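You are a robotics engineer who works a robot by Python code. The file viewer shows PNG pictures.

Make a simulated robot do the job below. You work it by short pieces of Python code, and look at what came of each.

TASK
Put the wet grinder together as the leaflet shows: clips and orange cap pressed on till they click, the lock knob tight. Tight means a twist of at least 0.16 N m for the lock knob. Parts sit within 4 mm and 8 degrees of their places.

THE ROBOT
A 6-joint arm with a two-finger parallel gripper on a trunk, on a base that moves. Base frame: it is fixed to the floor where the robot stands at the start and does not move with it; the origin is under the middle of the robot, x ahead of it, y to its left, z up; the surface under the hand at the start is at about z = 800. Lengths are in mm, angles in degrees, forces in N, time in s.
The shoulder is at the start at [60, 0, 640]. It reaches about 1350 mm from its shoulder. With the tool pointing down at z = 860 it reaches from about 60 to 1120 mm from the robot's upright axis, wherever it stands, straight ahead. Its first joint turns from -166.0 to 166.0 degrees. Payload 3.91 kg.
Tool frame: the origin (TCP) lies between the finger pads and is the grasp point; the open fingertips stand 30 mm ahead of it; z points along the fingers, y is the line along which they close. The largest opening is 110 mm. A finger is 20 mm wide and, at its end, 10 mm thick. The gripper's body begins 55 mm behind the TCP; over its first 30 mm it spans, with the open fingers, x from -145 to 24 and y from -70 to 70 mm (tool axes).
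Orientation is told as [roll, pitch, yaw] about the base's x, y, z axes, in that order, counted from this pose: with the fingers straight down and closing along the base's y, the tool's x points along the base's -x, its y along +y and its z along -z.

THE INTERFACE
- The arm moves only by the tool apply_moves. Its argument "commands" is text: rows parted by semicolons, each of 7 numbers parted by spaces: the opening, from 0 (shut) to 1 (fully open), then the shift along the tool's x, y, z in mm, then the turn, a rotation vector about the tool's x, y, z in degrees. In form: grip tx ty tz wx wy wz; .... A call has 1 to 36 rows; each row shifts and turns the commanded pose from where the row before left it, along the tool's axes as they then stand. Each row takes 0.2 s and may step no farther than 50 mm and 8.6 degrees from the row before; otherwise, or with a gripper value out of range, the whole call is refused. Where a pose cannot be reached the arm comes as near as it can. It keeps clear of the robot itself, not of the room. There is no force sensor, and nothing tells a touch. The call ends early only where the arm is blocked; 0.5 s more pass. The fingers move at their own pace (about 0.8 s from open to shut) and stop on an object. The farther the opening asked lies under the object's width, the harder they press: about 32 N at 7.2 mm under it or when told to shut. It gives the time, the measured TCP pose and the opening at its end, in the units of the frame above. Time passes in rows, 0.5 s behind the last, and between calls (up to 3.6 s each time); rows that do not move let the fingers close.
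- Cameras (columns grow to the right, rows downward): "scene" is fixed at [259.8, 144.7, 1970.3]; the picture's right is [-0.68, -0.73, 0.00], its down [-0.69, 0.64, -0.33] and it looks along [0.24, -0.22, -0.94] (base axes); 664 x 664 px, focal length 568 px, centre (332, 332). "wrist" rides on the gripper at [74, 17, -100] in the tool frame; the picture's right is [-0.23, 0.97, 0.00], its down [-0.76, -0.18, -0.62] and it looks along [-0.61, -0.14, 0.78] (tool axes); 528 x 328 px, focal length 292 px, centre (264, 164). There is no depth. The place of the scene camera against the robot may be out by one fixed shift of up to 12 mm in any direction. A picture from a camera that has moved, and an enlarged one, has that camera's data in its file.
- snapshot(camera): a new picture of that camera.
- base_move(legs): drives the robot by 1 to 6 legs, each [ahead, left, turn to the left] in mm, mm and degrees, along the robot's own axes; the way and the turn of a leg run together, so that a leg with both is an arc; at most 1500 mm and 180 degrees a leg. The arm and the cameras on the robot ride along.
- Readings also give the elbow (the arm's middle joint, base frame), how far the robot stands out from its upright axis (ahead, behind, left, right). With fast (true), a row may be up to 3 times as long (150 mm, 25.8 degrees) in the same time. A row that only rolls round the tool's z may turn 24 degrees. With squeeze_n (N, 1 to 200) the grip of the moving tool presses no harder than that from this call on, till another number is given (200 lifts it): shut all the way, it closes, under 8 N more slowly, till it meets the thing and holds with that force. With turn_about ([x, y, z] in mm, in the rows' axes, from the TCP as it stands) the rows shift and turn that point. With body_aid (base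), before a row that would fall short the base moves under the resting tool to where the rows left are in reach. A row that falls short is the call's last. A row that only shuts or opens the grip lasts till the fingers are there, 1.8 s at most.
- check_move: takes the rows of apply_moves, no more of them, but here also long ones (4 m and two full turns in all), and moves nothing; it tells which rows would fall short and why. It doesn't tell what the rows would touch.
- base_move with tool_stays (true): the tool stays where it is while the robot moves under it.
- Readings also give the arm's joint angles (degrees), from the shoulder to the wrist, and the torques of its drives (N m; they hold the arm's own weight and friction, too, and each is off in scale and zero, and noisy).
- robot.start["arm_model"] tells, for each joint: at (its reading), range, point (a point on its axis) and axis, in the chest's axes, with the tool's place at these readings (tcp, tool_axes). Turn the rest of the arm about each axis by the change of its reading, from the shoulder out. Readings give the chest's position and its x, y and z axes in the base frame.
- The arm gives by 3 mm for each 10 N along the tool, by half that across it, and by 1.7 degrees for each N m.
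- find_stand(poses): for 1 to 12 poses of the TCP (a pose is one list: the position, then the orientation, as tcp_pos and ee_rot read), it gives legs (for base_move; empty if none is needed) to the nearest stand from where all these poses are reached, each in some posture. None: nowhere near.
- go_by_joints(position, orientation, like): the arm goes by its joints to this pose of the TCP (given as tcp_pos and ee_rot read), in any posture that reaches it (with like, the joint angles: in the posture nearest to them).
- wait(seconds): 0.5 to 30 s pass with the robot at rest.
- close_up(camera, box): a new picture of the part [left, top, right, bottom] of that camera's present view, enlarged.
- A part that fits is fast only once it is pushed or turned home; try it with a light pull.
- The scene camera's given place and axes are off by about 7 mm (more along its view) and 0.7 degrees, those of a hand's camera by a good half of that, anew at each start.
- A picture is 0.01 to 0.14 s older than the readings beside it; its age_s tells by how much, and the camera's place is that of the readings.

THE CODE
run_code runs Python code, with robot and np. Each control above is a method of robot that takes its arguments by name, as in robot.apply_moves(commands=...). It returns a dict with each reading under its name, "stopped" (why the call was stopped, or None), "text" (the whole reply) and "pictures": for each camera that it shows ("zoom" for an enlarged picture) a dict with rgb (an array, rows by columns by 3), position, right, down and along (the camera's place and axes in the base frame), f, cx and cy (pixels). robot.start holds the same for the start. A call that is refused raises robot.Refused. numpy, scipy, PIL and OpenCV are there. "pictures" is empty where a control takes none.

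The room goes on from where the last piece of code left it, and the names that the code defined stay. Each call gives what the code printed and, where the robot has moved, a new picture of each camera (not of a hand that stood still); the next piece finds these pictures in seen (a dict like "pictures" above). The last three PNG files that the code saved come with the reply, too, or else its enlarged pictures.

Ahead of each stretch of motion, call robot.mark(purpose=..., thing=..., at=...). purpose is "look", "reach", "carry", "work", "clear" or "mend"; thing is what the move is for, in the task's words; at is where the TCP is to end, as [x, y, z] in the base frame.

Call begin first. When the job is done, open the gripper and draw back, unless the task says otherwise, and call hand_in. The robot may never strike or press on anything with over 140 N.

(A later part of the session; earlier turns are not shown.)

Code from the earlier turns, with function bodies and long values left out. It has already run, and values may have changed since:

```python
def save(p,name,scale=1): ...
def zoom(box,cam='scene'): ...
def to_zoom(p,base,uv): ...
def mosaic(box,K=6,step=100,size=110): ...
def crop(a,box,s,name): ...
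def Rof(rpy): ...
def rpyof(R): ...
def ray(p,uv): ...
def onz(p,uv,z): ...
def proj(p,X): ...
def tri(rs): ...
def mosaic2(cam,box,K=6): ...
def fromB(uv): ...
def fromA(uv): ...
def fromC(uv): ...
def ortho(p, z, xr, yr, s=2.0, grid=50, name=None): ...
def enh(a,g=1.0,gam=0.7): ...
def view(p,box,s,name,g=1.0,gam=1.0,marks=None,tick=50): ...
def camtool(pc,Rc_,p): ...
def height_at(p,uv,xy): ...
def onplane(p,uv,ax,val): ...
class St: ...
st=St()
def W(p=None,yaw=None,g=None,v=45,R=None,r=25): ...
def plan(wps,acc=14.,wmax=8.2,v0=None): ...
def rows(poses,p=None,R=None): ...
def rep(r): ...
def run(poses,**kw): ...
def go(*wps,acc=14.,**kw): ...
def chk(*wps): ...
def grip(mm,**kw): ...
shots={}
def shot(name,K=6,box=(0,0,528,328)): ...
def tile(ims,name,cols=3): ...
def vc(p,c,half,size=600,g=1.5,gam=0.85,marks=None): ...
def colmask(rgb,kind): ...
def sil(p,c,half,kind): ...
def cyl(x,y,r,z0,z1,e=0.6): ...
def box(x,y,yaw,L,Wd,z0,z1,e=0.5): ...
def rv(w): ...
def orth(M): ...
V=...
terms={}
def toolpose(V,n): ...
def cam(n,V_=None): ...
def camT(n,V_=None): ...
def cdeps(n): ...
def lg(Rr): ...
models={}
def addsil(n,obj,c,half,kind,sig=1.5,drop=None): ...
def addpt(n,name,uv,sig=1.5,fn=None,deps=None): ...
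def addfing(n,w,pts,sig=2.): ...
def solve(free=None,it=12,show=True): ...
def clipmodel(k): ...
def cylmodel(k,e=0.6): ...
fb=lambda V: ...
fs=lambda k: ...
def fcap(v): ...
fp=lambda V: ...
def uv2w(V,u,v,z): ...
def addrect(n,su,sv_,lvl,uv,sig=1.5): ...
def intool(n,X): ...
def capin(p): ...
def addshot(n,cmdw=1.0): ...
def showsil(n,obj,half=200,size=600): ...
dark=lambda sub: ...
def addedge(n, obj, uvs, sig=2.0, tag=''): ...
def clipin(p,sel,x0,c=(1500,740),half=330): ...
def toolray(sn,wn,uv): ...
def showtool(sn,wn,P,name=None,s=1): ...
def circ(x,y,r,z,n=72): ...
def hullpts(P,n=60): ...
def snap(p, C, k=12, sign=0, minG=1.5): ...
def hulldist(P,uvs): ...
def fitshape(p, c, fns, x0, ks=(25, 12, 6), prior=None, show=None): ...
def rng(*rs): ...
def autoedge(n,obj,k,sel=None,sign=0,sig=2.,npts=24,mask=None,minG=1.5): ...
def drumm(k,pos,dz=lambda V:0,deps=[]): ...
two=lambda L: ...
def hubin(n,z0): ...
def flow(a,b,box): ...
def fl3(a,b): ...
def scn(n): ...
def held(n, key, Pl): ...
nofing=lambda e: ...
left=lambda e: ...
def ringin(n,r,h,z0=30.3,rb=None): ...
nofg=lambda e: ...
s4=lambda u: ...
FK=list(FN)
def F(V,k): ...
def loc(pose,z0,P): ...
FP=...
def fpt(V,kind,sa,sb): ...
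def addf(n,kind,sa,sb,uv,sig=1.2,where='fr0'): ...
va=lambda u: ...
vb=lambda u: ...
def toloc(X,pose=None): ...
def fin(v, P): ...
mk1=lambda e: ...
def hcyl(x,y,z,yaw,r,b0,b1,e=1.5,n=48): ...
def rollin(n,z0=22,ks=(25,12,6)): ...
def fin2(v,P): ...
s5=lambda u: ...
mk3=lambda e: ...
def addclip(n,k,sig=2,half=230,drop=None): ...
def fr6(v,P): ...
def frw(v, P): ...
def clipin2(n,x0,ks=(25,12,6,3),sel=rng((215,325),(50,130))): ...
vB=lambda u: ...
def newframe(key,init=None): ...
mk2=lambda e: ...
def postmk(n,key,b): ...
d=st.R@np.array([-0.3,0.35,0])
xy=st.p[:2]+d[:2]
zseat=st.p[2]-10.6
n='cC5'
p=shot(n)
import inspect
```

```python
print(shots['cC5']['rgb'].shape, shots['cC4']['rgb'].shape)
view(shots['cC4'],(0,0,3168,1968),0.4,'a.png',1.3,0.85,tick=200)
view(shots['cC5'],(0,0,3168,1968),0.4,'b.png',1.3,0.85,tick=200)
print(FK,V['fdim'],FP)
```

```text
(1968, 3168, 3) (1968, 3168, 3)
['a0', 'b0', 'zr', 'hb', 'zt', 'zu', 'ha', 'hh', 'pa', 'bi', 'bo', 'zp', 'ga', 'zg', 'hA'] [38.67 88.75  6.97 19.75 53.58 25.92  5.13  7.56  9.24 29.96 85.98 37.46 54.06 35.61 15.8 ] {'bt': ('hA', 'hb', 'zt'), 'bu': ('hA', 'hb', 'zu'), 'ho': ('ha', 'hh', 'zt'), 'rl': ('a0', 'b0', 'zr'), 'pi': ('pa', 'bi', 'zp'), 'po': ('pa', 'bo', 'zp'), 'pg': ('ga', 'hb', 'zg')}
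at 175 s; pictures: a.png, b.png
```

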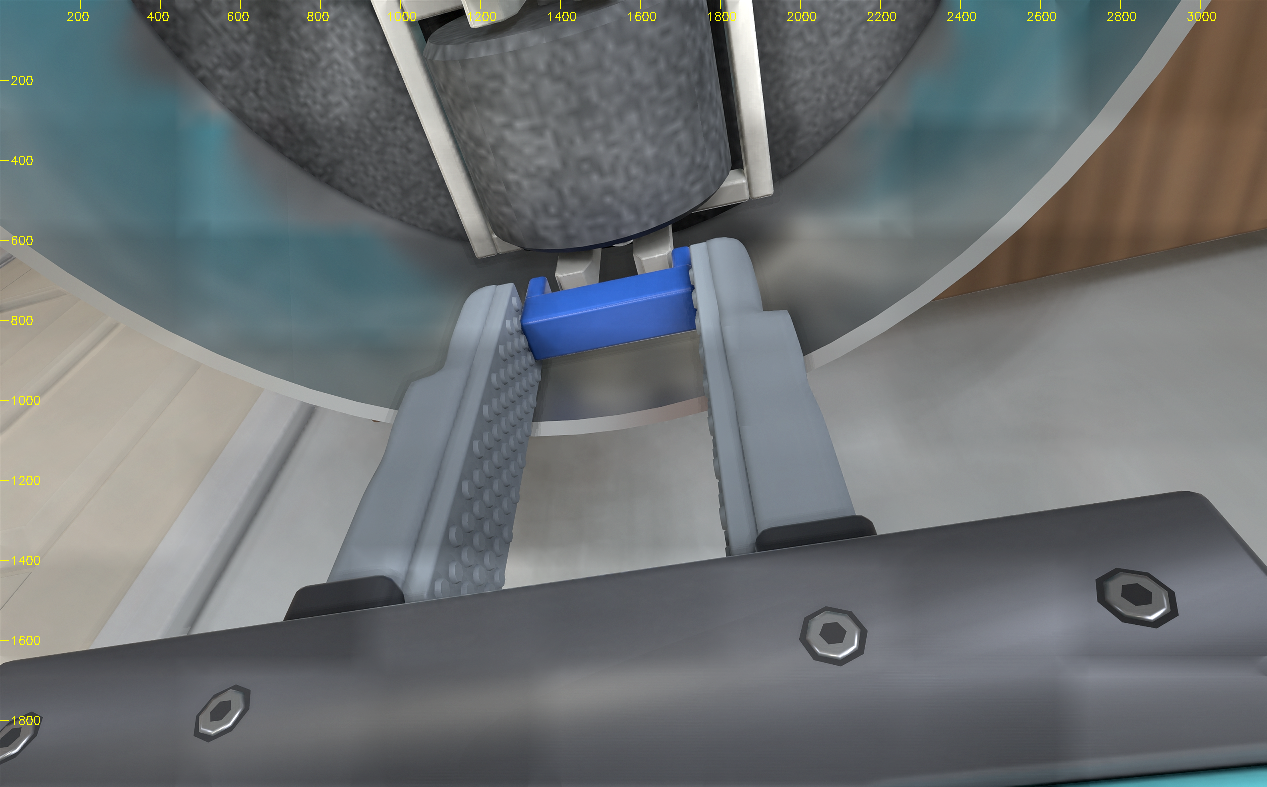

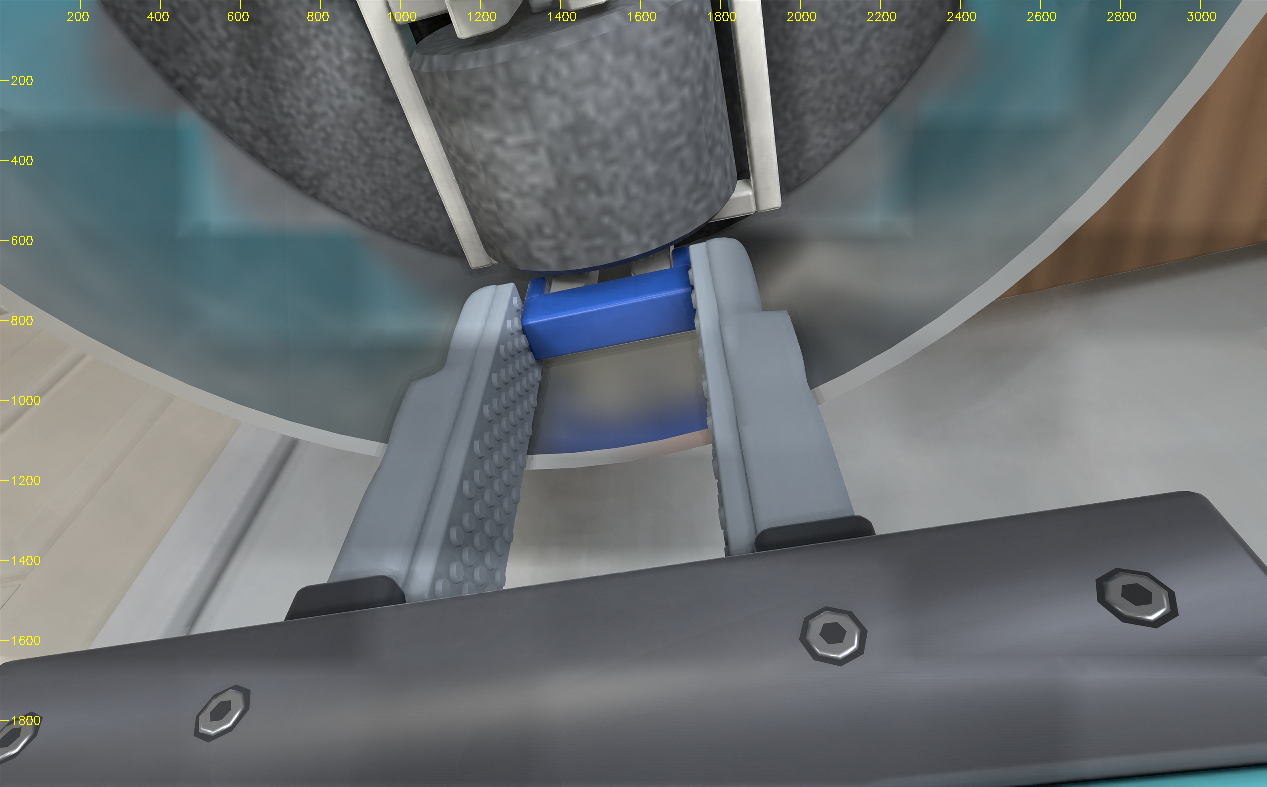

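```python
robot.mark(purpose='work',thing='blue clip',at=[float(xy[0]),float(xy[1]),float(zseat-2)])
go(W([*xy,zseat-7.0],v=2.0))
p=shot('cC6')
view(p,(0,0,3168,1968),0.4,'a.png',1.3,0.85,tick=200)
tile([vc(shots['cC5'],(1500,600),450),vc(p,(1500,600),450)],'b.png',2)
```

```text
t 175.5 tcp [634.9, -557.7, 1003.3] [-0.1, 0.0, -88.4] w 33.8 | cmd [ 633.74 -558.15  998.96] [  0.     0.   -88.61] | d [1.16 0.45 4.34] | stopped None
   q [44.1, 20.1, 0.0, 71.4, 0.0, 88.2, 44.2] tq [0.52, -40.29, 1.09, -14.11, -0.25, 0.22, -0.27]
cam in tool [  74.14   17.2  -100.33] in cmd [  74.63   18.28 -104.64]
crop origin (1050, 150) scale 0.6666666666666666
crop origin (1050, 150) scale 0.6666666666666666
at 175 s; pictures: scene, wrist, a.png, b.png
```

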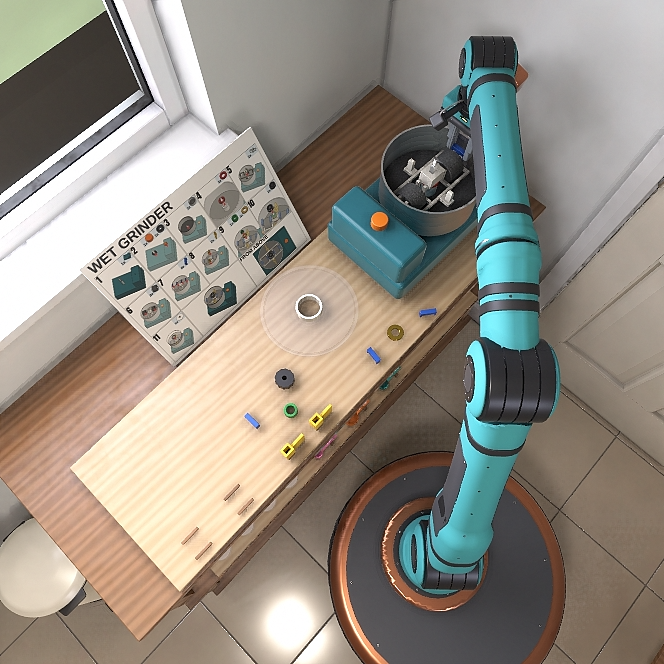

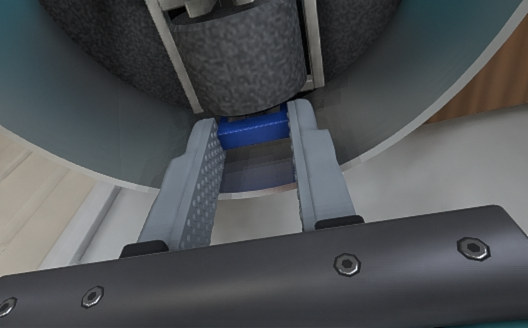

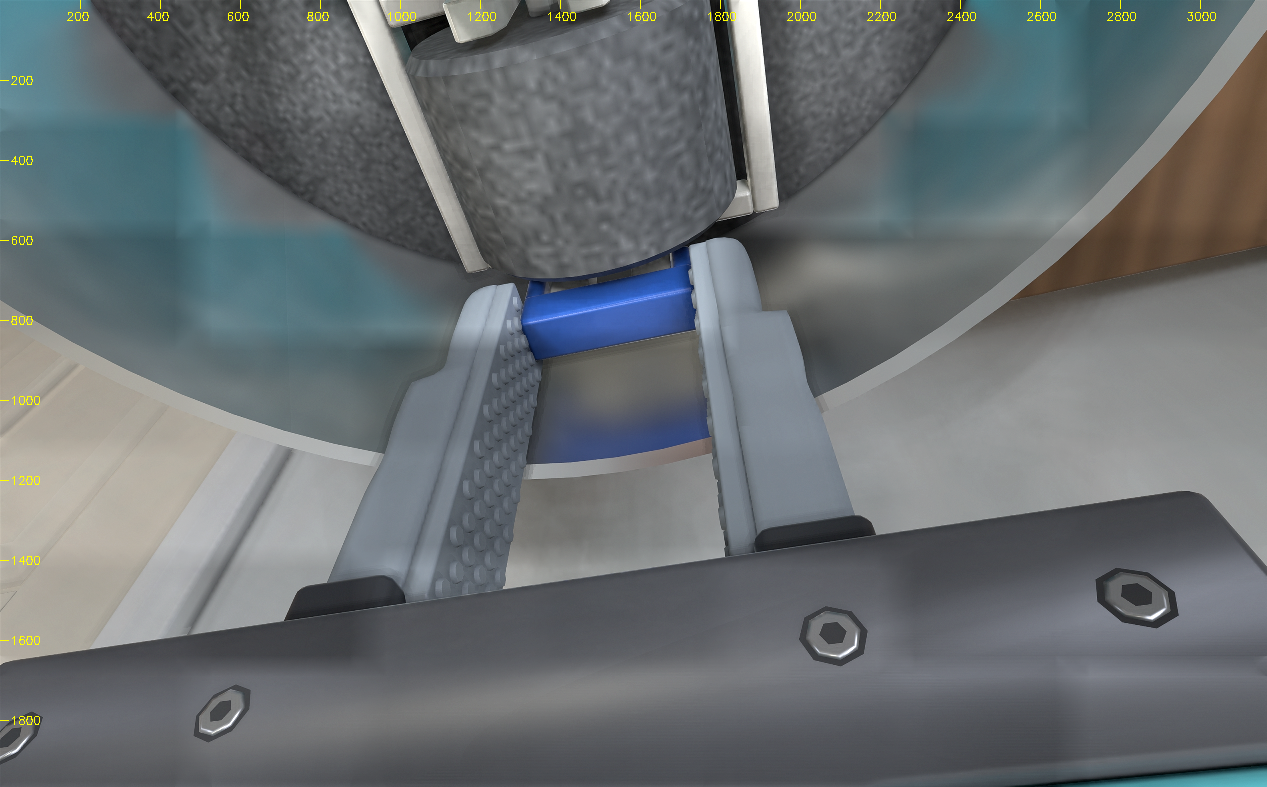

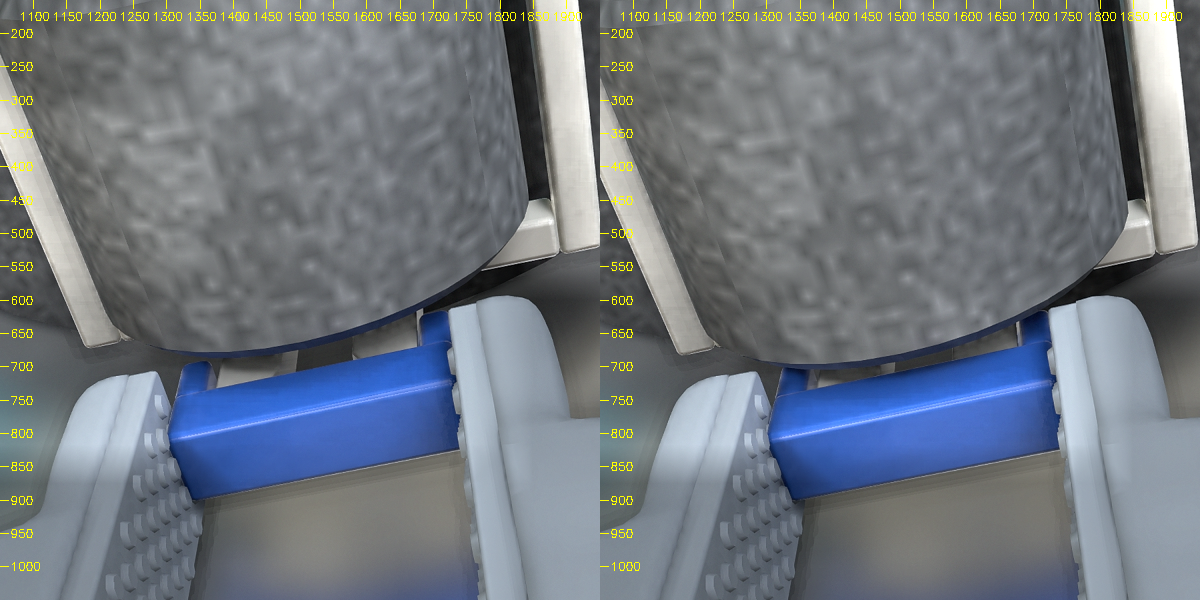

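```python
for i,(p_,R_,r) in enumerate(st.log):
    d=np.array(r['tcp_pos'])-p_
    if abs(d[2])>1.2 or i>len(st.log)-6: print(i,r['time_s'],p_.round(1),d.round(1),r['gripper_width'],r['joint torques'])
```

```text
0 3.8 [ 463. -533.  915.] [-0.5 -0.2  1.5] 56.6 [1.17, -32.83, 2.01, -18.01, 0.25, -0.23, -0.38]
3 10.5 [ 626.  -312.7 1080. ] [-0.8 -0.7  1.2] 32.3 [0.93, -29.83, 1.21, -18.24, -0.01, -0.19, -0.26]
5 13.2 [ 625.6 -313.8 1002.5] [0.5 1.2 7.9] 32.3 [0.68, -22.09, 1.58, -6.84, -0.24, 1.13, -0.31]
6 14.0 [ 625.6 -313.8 1011.9] [ 0.6  1.2 -1.5] 32.3 [1.15, -33.43, 1.18, -20.26, 0.01, 0.27, -0.31]
7 14.8 [ 625.6 -313.8 1012. ] [0.4 1.4 2.3] 50.4 [0.9, -30.02, 1.18, -18.1, -0.07, -0.07, -0.32]
11 23.8 [ 468.  -215.   843.8] [-0.7  1.   3.1] 0.0 [-0.3, -12.0, 1.05, -13.42, 0.07, 0.37, -0.27]
12 27.2 [ 490.3 -472.4  849.5] [0.4 2.3 1.2] 25.7 [0.0, -30.86, 1.37, -16.93, 0.03, -0.12, -0.29]
14 31.7 [ 463.  -155.   849.3] [-1.2  2.9  3.1] 8.9 [0.48, -8.81, 1.55, -15.27, 0.03, -0.21, -0.19]
18 42.4 [ 631.9 -471.8 1095. ] [0.7 2.  1.3] 52.7 [0.72, -40.0, 1.19, -18.05, -0.19, -0.31, -0.29]
20 46.5 [ 630.4 -473.   979.5] [-1.4 -0.1  1.3] 63.6 [1.31, -39.61, 0.56, -18.4, -0.18, -0.18, -0.38]
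21 52.9 [591.  314.5 965. ] [-1.  -1.5 -1.6] 51.4 [1.5, -26.9, 1.13, -18.49, -0.13, -0.11, -0.26]
23 55.8 [590.3 314.9 878. ] [-1.  -0.6 -1.2] 34.2 [1.34, -27.21, 1.9, -17.71, -0.38, -0.81, -0.3]
25 59.8 [590.3 314.4 868. ] [-0.9 -1.3 -3. ] 45.5 [0.71, -27.19, 1.44, -17.49, -0.21, -0.2, -0.34]
26 60.4 [590.3 314.4 868. ] [-0.8 -1.1 -3.2] 33.7 [0.66, -28.9, 2.26, -18.71, -0.14, -0.32, -0.31]
27 61.0 [590.3 314.4 872. ] [-0.7 -1.1 -7.1] 33.7 [1.26, -33.52, 1.48, -23.9, -0.15, -0.2, -0.57]
28 61.9 [590.3 314.4 876. ] [ 0.2  0.4 -7.8] 33.6 [1.34, -38.13, 0.99, -27.64, -0.09, -0.19, -0.41]
29 63.3 [590.3 314.4 881. ] [ 0.4 -1.4 -6.7] 33.3 [-0.07, -36.71, 0.99, -26.77, -0.14, 0.12, -0.46]
30 64.8 [590.3 314.4 881. ] [-0.4 -0.2 -6.1] 32.7 [1.19, -36.71, 1.78, -24.22, -0.08, -0.12, -0.47]
31 67.3 [590.3 314.4 885. ] [-0.1  0.2 -7.3] 32.1 [-0.43, -38.63, 0.99, -28.2, -0.01, -0.02, -0.22]
33 72.1 [592. 270. 985.] [-0.9 -1.  -2.8] 32.1 [0.79, -35.61, 1.04, -28.26, -0.03, -0.01, -0.25]
37 84.0 [ 633.  -472.9  977.3] [-0.5  1.  -1.5] 32.1 [1.19, -52.85, 0.97, -29.2, -0.18, -0.09, -0.2]
39 85.6 [ 633.  -472.9  977.3] [-1.6  0.7  3.9] 32.2 [0.42, -45.37, 0.79, -22.6, -0.03, -0.25, -0.42]
40 85.9 [ 633.  -472.9  977.3] [-1.6  0.7  4. ] 32.2 [0.71, -43.88, 0.92, -22.85, -0.1, -0.21, -0.31]
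41 86.4 [ 633.  -472.9  977.3] [-1.6  0.7  4. ] 32.2 [0.54, -41.79, 1.86, -21.85, -0.08, -0.32, -0.26]
43 92.6 [445. 163. 895.] [-0.9 -0.6 -3.2] 50.5 [1.19, -8.69, 1.26, -17.23, -0.05, -0.11, -0.36]
46 97.6 [505.  50. 965.] [-0.2 -1.1 -1.3] 33.9 [0.64, -10.45, 0.76, -19.03, -0.25, -0.34, -0.19]
49 105.5 [ 633.3 -471.9  986.7] [-0.9  0.1 -1.8] 49.9 [0.68, -39.8, 0.99, -18.25, -0.08, -0.38, -0.37]
50 110.7 [655.3 111.5 945. ] [-0.5 -0.6 -1.4] 58.7 [1.07, -26.4, 1.12, -18.79, -0.07, -0.08, -0.41]
51 112.2 [653.9 111.7 877.6] [ 0.6 -1.1 -1.9] 44.8 [0.5, -27.03, 1.1, -17.17, -0.15, -0.22, -0.29]
53 118.8 [ 632.9 -472.  1122. ] [-0.5  0.5 -1.2] 31.7 [0.68, -40.34, 1.45, -17.56, -0.02, -0.35, -0.27]
57 129.2 [433.9 243.6 864.8] [-0.6  0.1 -1.4] 71.3 [1.13, -11.86, 0.95, -17.16, -0.2, -0.16, -0.37]
58 130.2 [433.9 243.6 864.8] [-0.6  0.1 -1.4] 57.5 [1.96, -12.43, 1.96, -17.78, -0.36, -0.06, -0.35]
61 139.8 [ 634.3 -527.8  978. ] [-0.6  1.4  2.3] 69.0 [0.48, -42.47, 0.9, -18.05, -0.03, -0.31, -0.31]
62 147.2 [426.7 353.8 861.8] [-2.3 -1.8 -1.8] 71.7 [1.24, -18.98, 0.48, -17.01, -0.05, -0.16, -0.31]
63 147.9 [428.3 353.4 861.8] [-2.1  0.4 -2.2] 66.1 [0.57, -18.26, 1.56, -17.65, -0.06, -0.15, -0.32]
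64 149.1 [428.3 353.4 861.8] [-2.7 -0.8 -1.7] 57.3 [0.96, -18.49, 1.1, -16.56, -0.28, -0.12, -0.34]
69 163.3 [535.2  78.5 900. ] [-0.6  2.  -1.7] 42.8 [1.52, -14.44, 1.57, -18.26, -0.09, -0.27, -0.28]
70 165.0 [535.2  75.2 853.4] [-0.3 -0.4 -1.5] 42.8 [0.55, -16.2, 1.24, -16.54, -0.26, -0.2, -0.32]
71 166.1 [535.2  75.2 853.4] [-0.3 -0.4 -1.5] 34.1 [0.53, -15.85, 1.26, -17.69, -0.2, -0.25, -0.24]
72 172.0 [ 633.9 -556.2 1042. ] [ 1.3 -0.1 -1.5] 34.1 [0.9, -45.49, 1.32, -17.87, -0.12, -0.17, -0.31]
73 173.3 [ 633.4 -557.9 1016.6] [ 1.   0.8 -1.3] 34.1 [0.34, -45.16, 1.43, -17.76, -0.27, -0.36, -0.29]
74 174.5 [ 633.7 -558.2 1005. ] [0.9 0.9 0.2] 33.8 [1.03, -44.01, 1.49, -17.37, 0.01, -0.42, -0.39]
75 175.5 [ 633.7 -558.2  999. ] [1.2 0.5 4.3] 33.8 [0.52, -40.29, 1.09, -14.11, -0.25, 0.22, -0.27]
at 175 s; pictures: none, as the robot has not moved
```

```python
go(W([*xy,zseat-11.5],v=2.0))
p=shot('cC7')
tile([vc(shots['cC6'],(1500,600),450),vc(p,(1500,600),450)],'b.png',2)
```

```text
t 176.2 tcp [634.6, -557.7, 1002.9] [0.1, -0.1, -88.4] w 33.8 | cmd [ 633.74 -558.15  994.46] [  0.     0.   -88.61] | d [0.86 0.45 8.44] | stopped None
   q [44.2, 20.1, 0.0, 71.6, 0.1, 87.9, 44.2] tq [0.36, -34.62, 1.26, -9.39, -0.2, 0.44, -0.24]
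cam in tool [ 74.88  17.28 -99.8 ] in cmd [  75.54   17.71 -108.14]
crop origin (1050, 150) scale 0.6666666666666666
crop origin (1050, 150) scale 0.6666666666666666
at 176 s; pictures: scene, wrist, b.png
```

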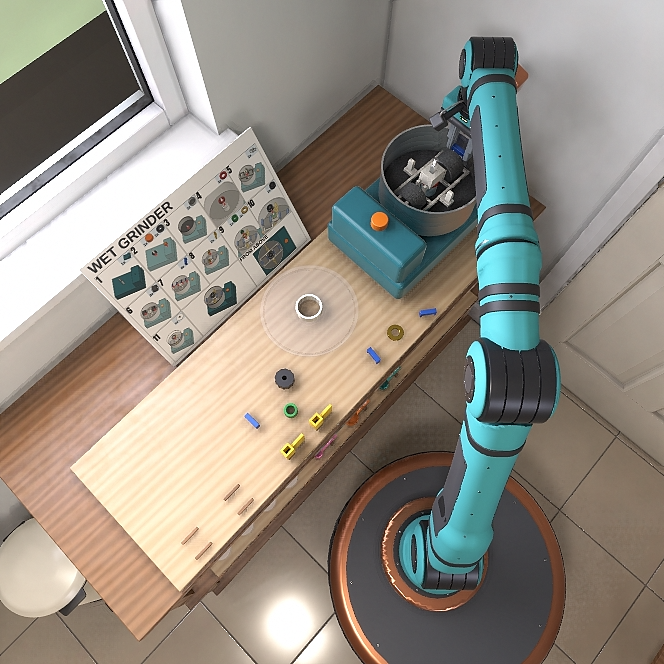

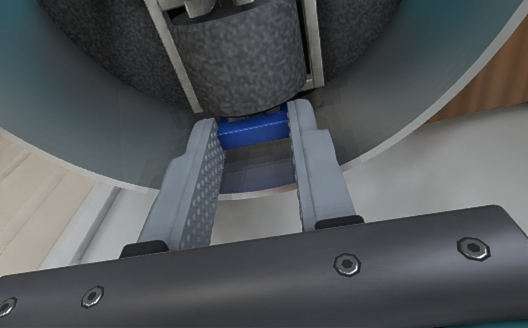

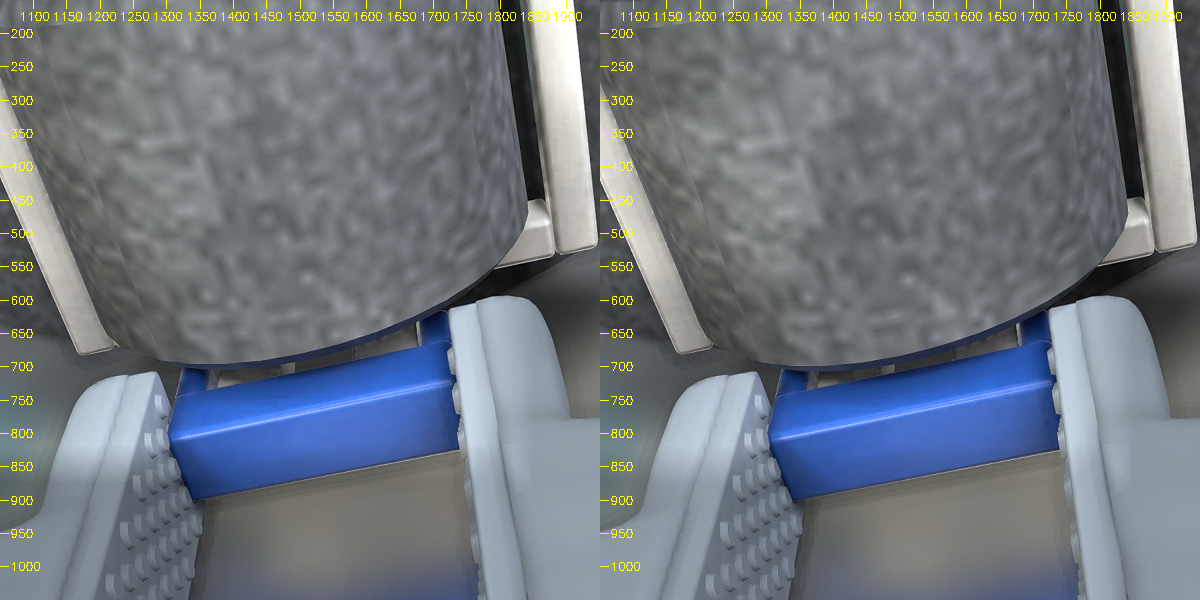

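```python
go(W([*xy,zseat+2.5],v=4.0))
p=shot('cC8')
tile([vc(shots['cC7'],(1500,600),450),vc(p,(1500,600),450),vc(shots['cC5'],(1500,600),450)],'b.png',3)
```

```text
t 177.3 tcp [634.4, -556.7, 1007.9] [0.0, -0.3, -88.4] w 33.6 | cmd [ 633.74 -558.15 1008.46] [  0.     0.   -88.61] | d [ 0.66  1.45 -0.56] | stopped None
   q [44.1, 20.0, 0.0, 71.2, -0.2, 88.4, 44.3] tq [0.64, -46.26, 1.09, -18.47, 0.06, -0.07, -0.36]
cam in tool [  73.31   17.77 -100.49] in cmd [ 75.33  18.2  -99.54]
crop origin (1050, 150) scale 0.6666666666666666
crop origin (1050, 150) scale 0.6666666666666666
crop origin (1050, 150) scale 0.6666666666666666
at 177 s; pictures: scene, wrist, b.png
```

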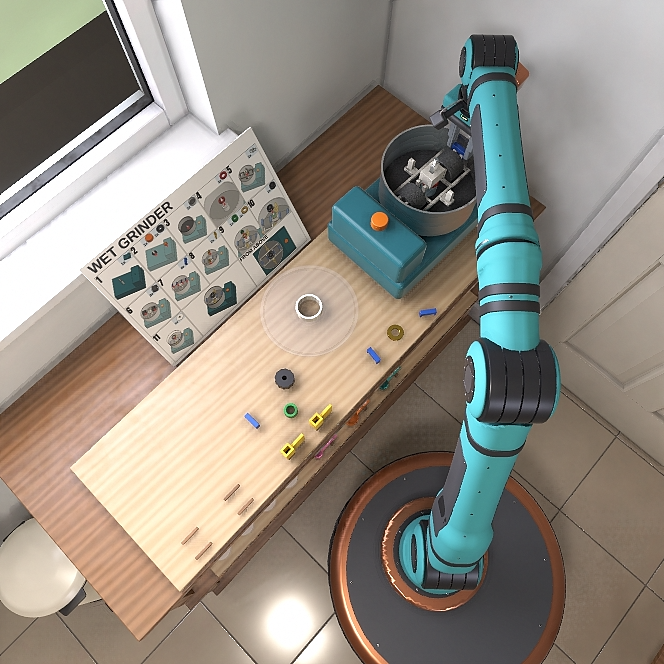

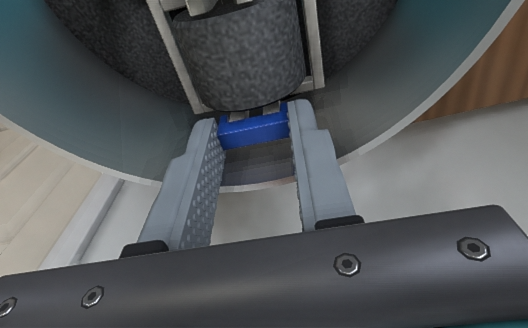

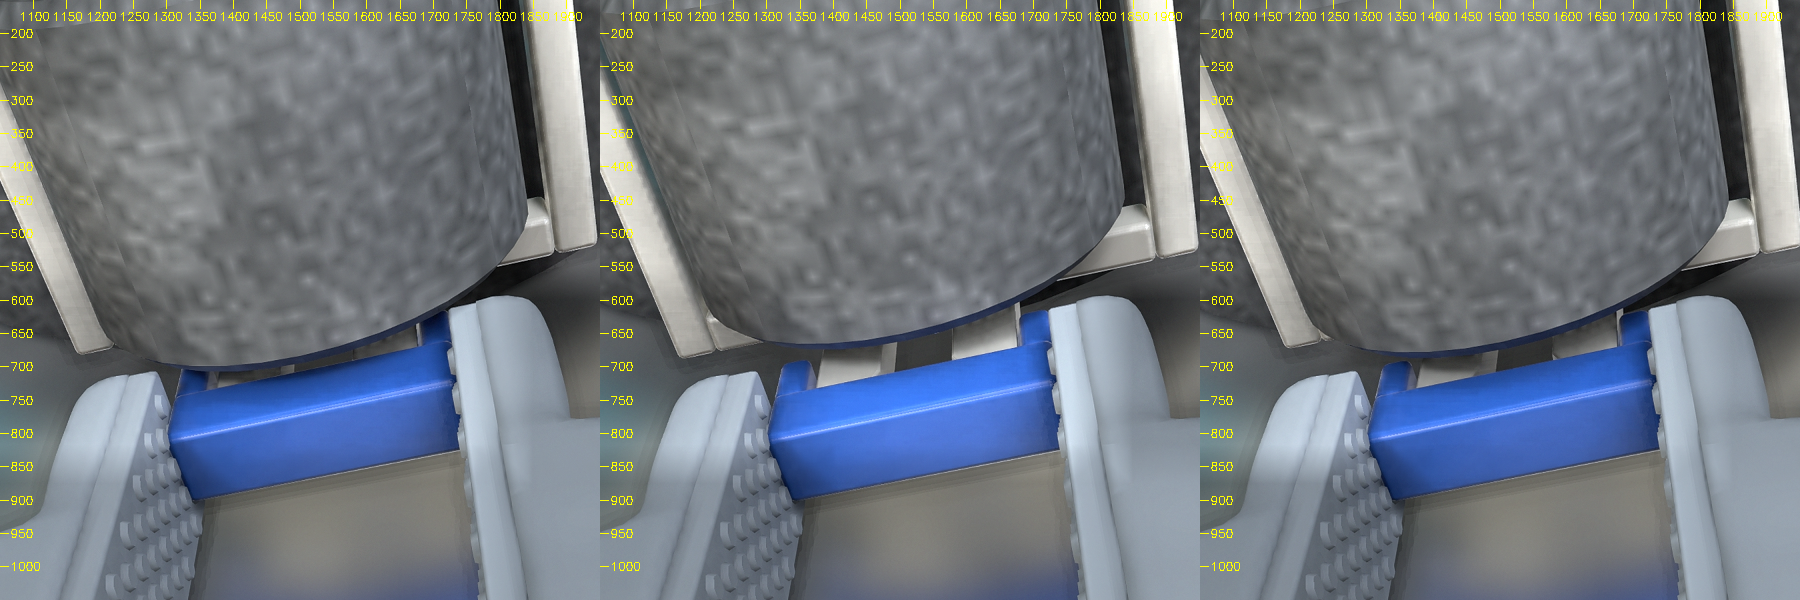

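```python
robot.mark(purpose='clear',thing='blue clip',at=[float(xy[0]),float(xy[1]),1078.])
go(W([*xy,zseat-0.8],v=3.0))
grip(39)
cD=V['clipD']; print(cD)
robot.mark(purpose='reach',thing='blue clip',at=[float(cD[0]),float(cD[1]),853.5])
go(W([*xy,1040],v=16,r=5),W([xy[0],xy[1]+2,1085],r=25),W([590,-240,1085],yaw=-87,g=42,r=80),W([cD[0],cD[1],965],yaw=-86,r=50),W([cD[0],cD[1],900]))
p=shot('cD1')
view(p,(0,0,3168,1968),0.4,'a.png',1.0,1.0,tick=200)
S=mosaic2('scene',[375,120,495,240],6); shots['S8']=S
view(S,(0,0,S['rgb'].shape[1],S['rgb'].shape[0]),1.2,'b.png',1.2,0.9,tick=100)
```

```text
t 178.0 tcp [634.9, -557.7, 1004.8] [0.1, -0.2, -88.5] w 33.6 | cmd [ 633.74 -558.15 1005.16] [  0.     0.   -88.61] | d [ 1.16  0.45 -0.36] | stopped None
   q [44.2, 19.9, 0.0, 71.5, 0.0, 88.1, 44.3] tq [0.63, -44.61, 0.95, -18.04, 0.03, 0.25, -0.37]
t 178.5 tcp [634.4, -557.2, 1005.1] [0.0, -0.1, -88.5] w 38.7 | cmd [ 633.74 -558.15 1005.16] [  0.     0.   -88.61] | d [ 0.66  0.95 -0.06] | stopped None
   q [44.2, 19.9, 0.0, 71.5, 0.0, 88.2, 44.3] tq [0.7, -44.92, 1.38, -18.54, 0.0, -0.26, -0.34]
[531.59 124.6    3.98]
t 184.5 tcp [531.1, 126.0, 898.2] [-0.2, -0.2, -86.0] w 42.3 | cmd [531.59 124.6  900.  ] [  0.   0. -86.] | d [-0.49  1.4  -1.8 ] | stopped None
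   q [-15.0, -9.2, 0.0, 117.4, -0.2, 71.8, 101.0] tq [0.83, -14.81, 1.34, -17.79, -0.16, -0.23, -0.25]
cam in tool [  73.41   17.14 -100.72] in cmd [ 75.19  17.1  -98.6 ]
at 185 s; pictures: scene, wrist, a.png, b.png
```

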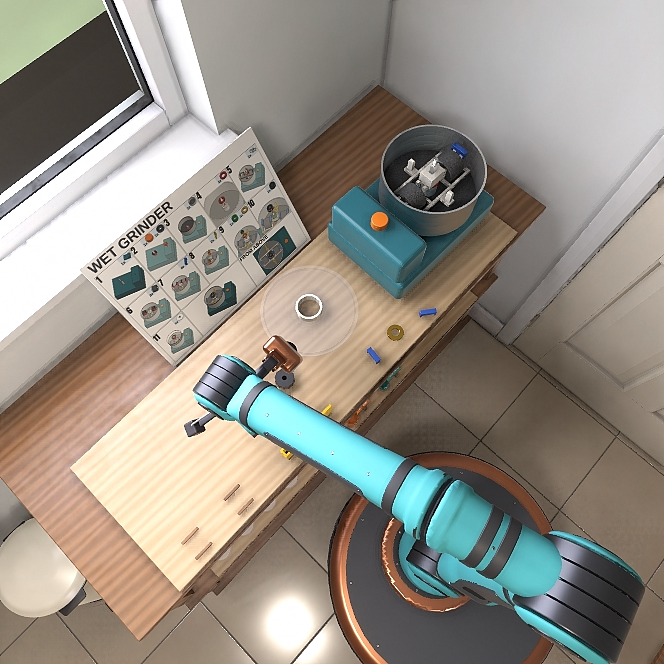

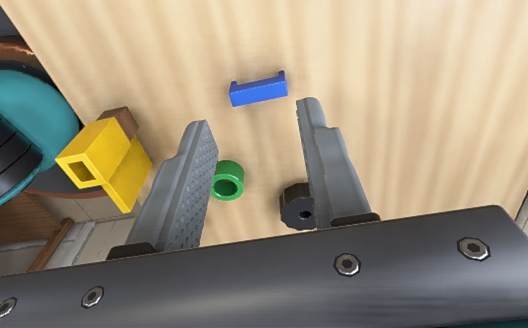

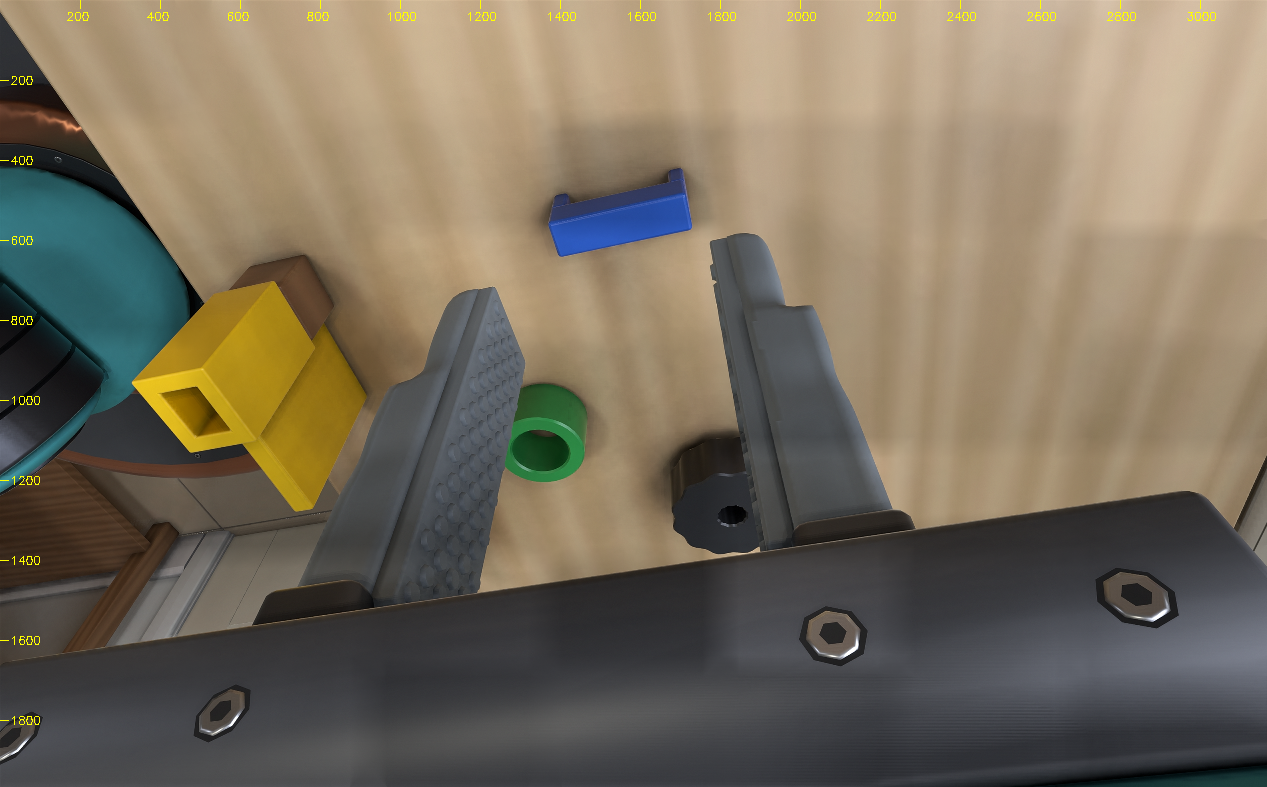

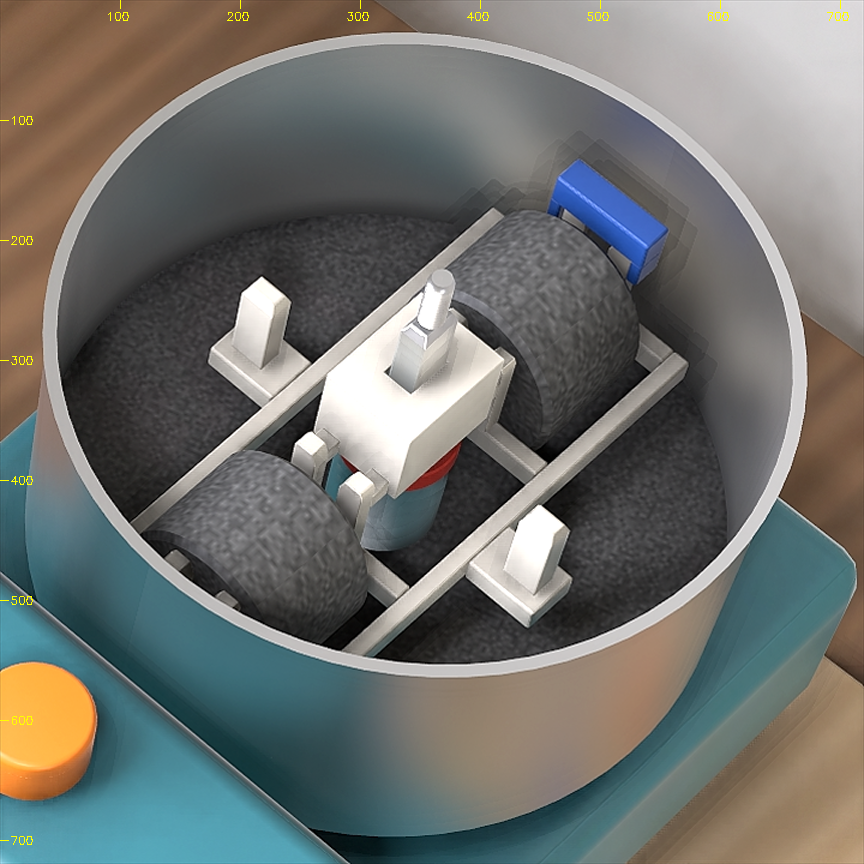

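```python
addshot('cD1',0.5); addclip('cD1','clipD')
solve(free=['T_cD1','clipD'])
e=intool('cD1',[*V['clipD'][:2],830.4]); print(e)
print([k for k in terms if 'S7' in k or 'cC4' in k or 'cC3' in k]); print(V['roA'],V['rdim'],V['fr2'],V['off'])
print(models.keys())
```

```text
clipD [531.6  124.59   3.92] +- [0.07 0.07 0.23]
T_cD1 [-0.87  0.5  -1.68 -0.13  0.13  0.02] +- [0.17 0.23 0.4  0.1  0.1  0.1 ]
large: {'sil_clipD_cC1': 1.1}
[-0.42  1.01 67.92]
['pose_cC3', 'pt_fpo-1-1_cC3', 'pt_fpo1-1_cC3', 'pt_frl-1-1_cC3', 'pt_frl1-1_cC3', 'edge_dsro_cC3', 'edge_dsri_cC3', 'edge_roA_cC3', 'pose_cC4', 'edge_dsro_cC4', 'edge_dsri_cC4']
[-56.51 949.33] [28.99 21.03  4.   31.55  1.97] [ 632.01 -471.29    1.86  936.5 ] [-0.48  0.02  0.03]
dict_keys(['clipA', 'clipB', 'cap', 'brass', 'brass2', 'black', 'shfoot', 'd0ro', 'd0ri', 'd0ho', 'd0hi', 'd0fl', 'd0hf', 'd1ro', 'd1ri', 'd1ho', 'd1hi', 'd1fl', 'd1hf', 'dhro', 'dhri', 'dhho', 'dhhi', 'dhfl', 'dhhf', 'dsro', 'dsri', 'dsho', 'dshi', 'dsfl', 'dshf', 'red', 'green', 'clipC', 'clipD', 'clipA2', 'ro1', 'ro1a-1', 'ro1a1', 'ro2', 'ro2a-1', 'ro2a1', 'roA'])
at 185 s; pictures: none, as the robot has not moved
```

```python
print(S['position'],robot.start['pictures']['scene']['position'],shots['S0']['position'])
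S=robot.start['pictures']['scene']
newframe('fr3','fr2')
n='S8'
pts=[('bt',sa,sb) for sa in(-1,1) for sb in(-1,1)]+[('rl',sa,sb) for sa in(-1,1) for sb in(-1,1)]+[('pi',sa,sb) for sa in(-1,1) for sb in(-1,1)]+[('po',sa,sb) for sa in(-1,1) for sb in(-1,1)]+[('pg',sa,0) for sa in(-1,1)]
mk=[]
for k in pts:
    uv=proj(cam(n),loc(V['fr3'],V['fr3'][3],fpt(V,*k))); mk.append(uv); print(k,np.round(uv,1))
ro=proj(cam(n),models['roA'][0](V))
view(shots[n],(100,120,620,560),2.2,'b.png',1.2,0.9,marks=np.array(mk),tick=20)
```

```text
[ 259.8  144.7 1970.3] [ 259.8  144.7 1970.3] [ 259.8  144.7 1970.3]
('bt', -1, -1) [420.7 299.2]
('bt', -1, 1) [343.  369.1]
('bt', 1, -1) [351.1 243.7]
('bt', 1, 1) [273.4 312.8]
('rl', -1, -1) [573.1 301.3]
('rl', -1, 1) [236.1 609.7]
('rl', 1, -1) [409.7 172.8]
('rl', 1, 1) [ 72.2 471.9]
('pi', -1, -1) [417.2 298.4]
('pi', -1, 1) [300.8 403.2]
('pi', 1, -1) [377.2 266.4]
('pi', 1, 1) [260.7 370.4]
('po', -1, -1) [523.6 202.7]
('po', -1, 1) [189.4 503.5]
('po', 1, -1) [483.6 171.4]
('po', 1, 1) [149.2 469.9]
('pg', -1, 0) [456.9 433.1]
('pg', 1, 0) [222.5 243.9]
at 185 s; pictures: b.png
```

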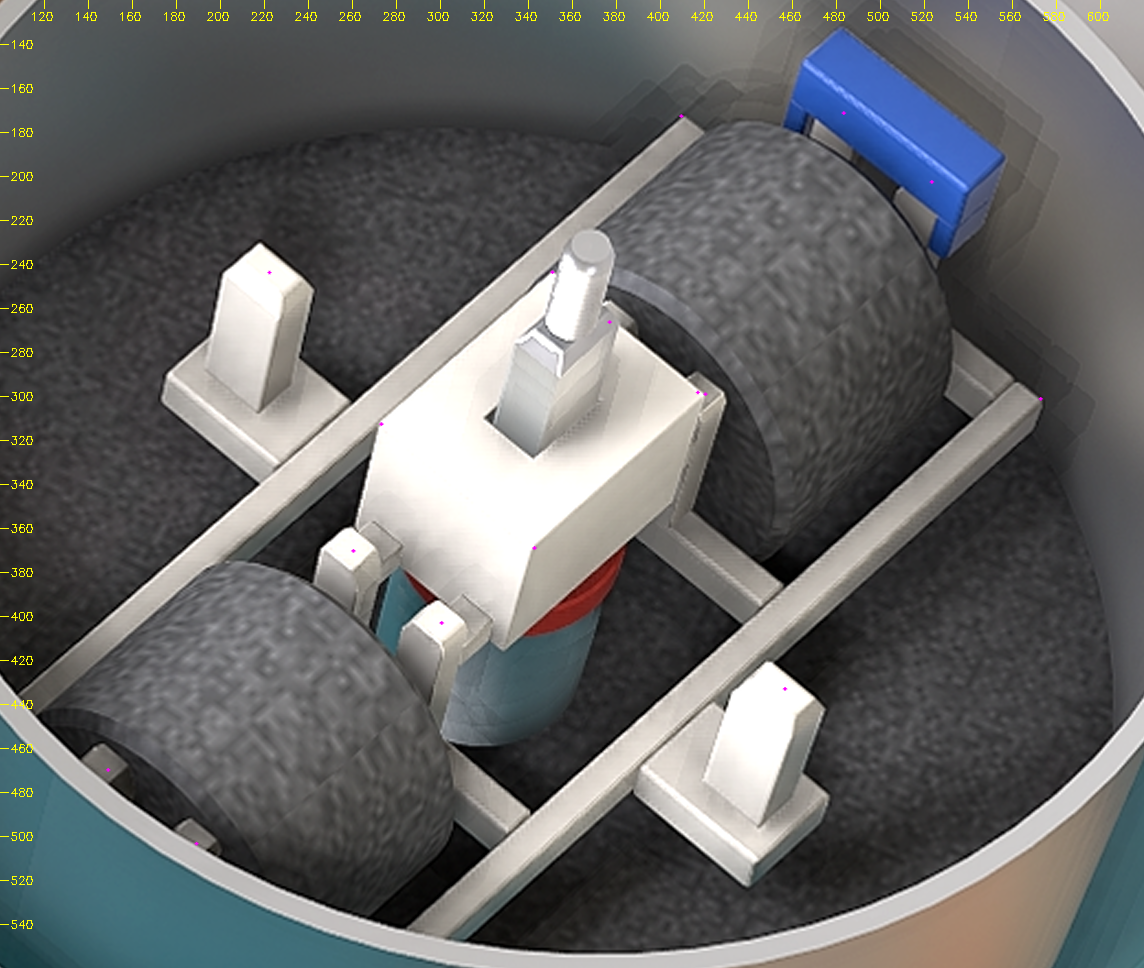

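```python
def rcirc(key,b,r,z=951.5,a=np.linspace(-0.3,np.pi+0.3,25)):
    return loc(V[key],z,np.stack([r*np.cos(a),np.full(len(a),b),r*np.sin(a)],1))
ims=[]
for bA,bB in((-55.3,58),(-58,60.5)):
    mk=np.concatenate([proj(cam('S8'),rcirc('fr3',b,r)) for b,r in((bA+21,25),(bA+19,29),(bA-19,29),(bB+21,25),(bB+19,29),(bB-19,29))])
    ims.append(view(shots['S8'],(100,150,560,560),2.0,None,1.8,0.8,marks=mk,tick=50))
tile(ims,'b.png',2)
```

```text
at 185 s; pictures: b.png
```

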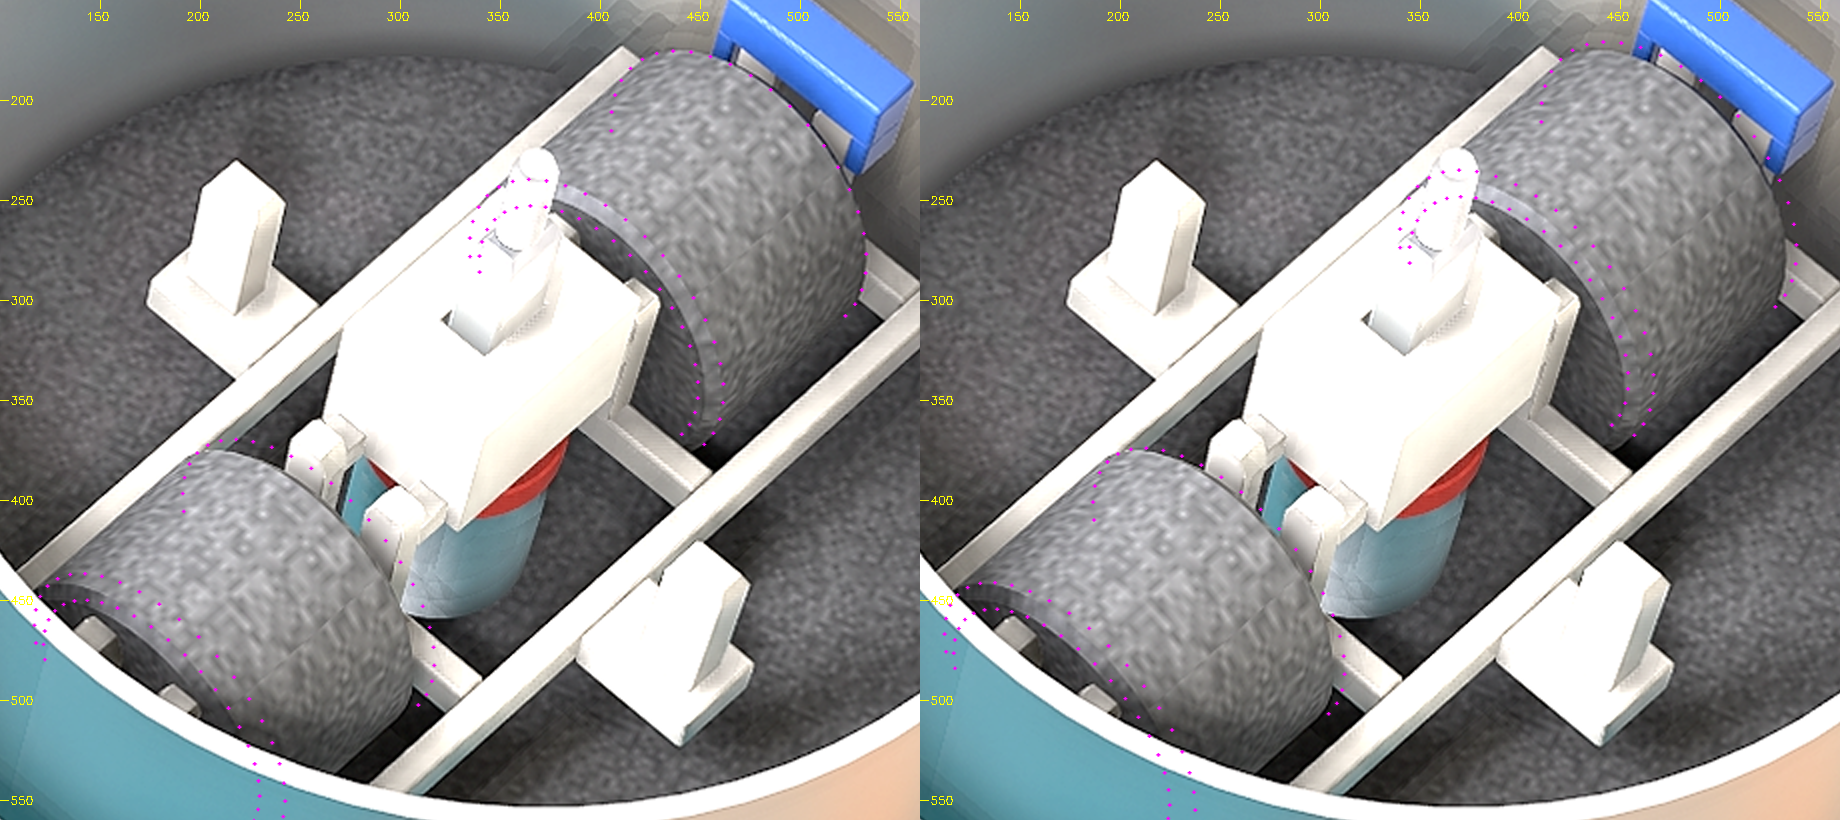

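```python
d=st.R@[e[0],e[1],0]; xy=st.p[:2]+d[:2]
go(W([*xy,880],v=14,r=5),W([*xy,855.4],v=10))
grip(0)
p=shot('cD2')
x,mk=clipin2('cD2',[0,0,23.5,0,0,0])
tile([vc(p,(1520,720),400,marks=mk[::3])],'b.png',1)
```

```text
t 186.1 tcp [532.6, 124.3, 853.9] [-0.2, -0.2, -86.0] w 42.3 | cmd [532.62 124.25 855.4 ] [  0.   0. -86.] | d [-0.02  0.05 -1.5 ] | stopped None
   q [-14.9, -7.8, 0.0, 121.0, -0.2, 66.9, 100.9] tq [0.82, -16.47, 0.94, -17.72, -0.09, -0.15, -0.36]
t 186.6 tcp [532.3, 124.1, 853.6] [-0.2, -0.3, -86.0] w 33.8 | cmd [532.62 124.25 855.4 ] [  0.   0. -86.] | d [-0.32 -0.15 -1.8 ] | stopped None
   q [-14.9, -7.8, 0.0, 121.1, -0.2, 66.9, 100.9] tq [0.9, -16.37, 1.6, -17.05, -0.16, -0.06, -0.27]
cam in tool [  74.11   16.09 -100.85] in cmd [ 74.51  16.11 -98.6 ]
clip top centre in tool [ 1.12  0.16 22.23 -0.17 -1.   -0.01] res 1.6
crop origin (1120, 320) scale 0.75
at 187 s; pictures: scene, wrist, b.png
```

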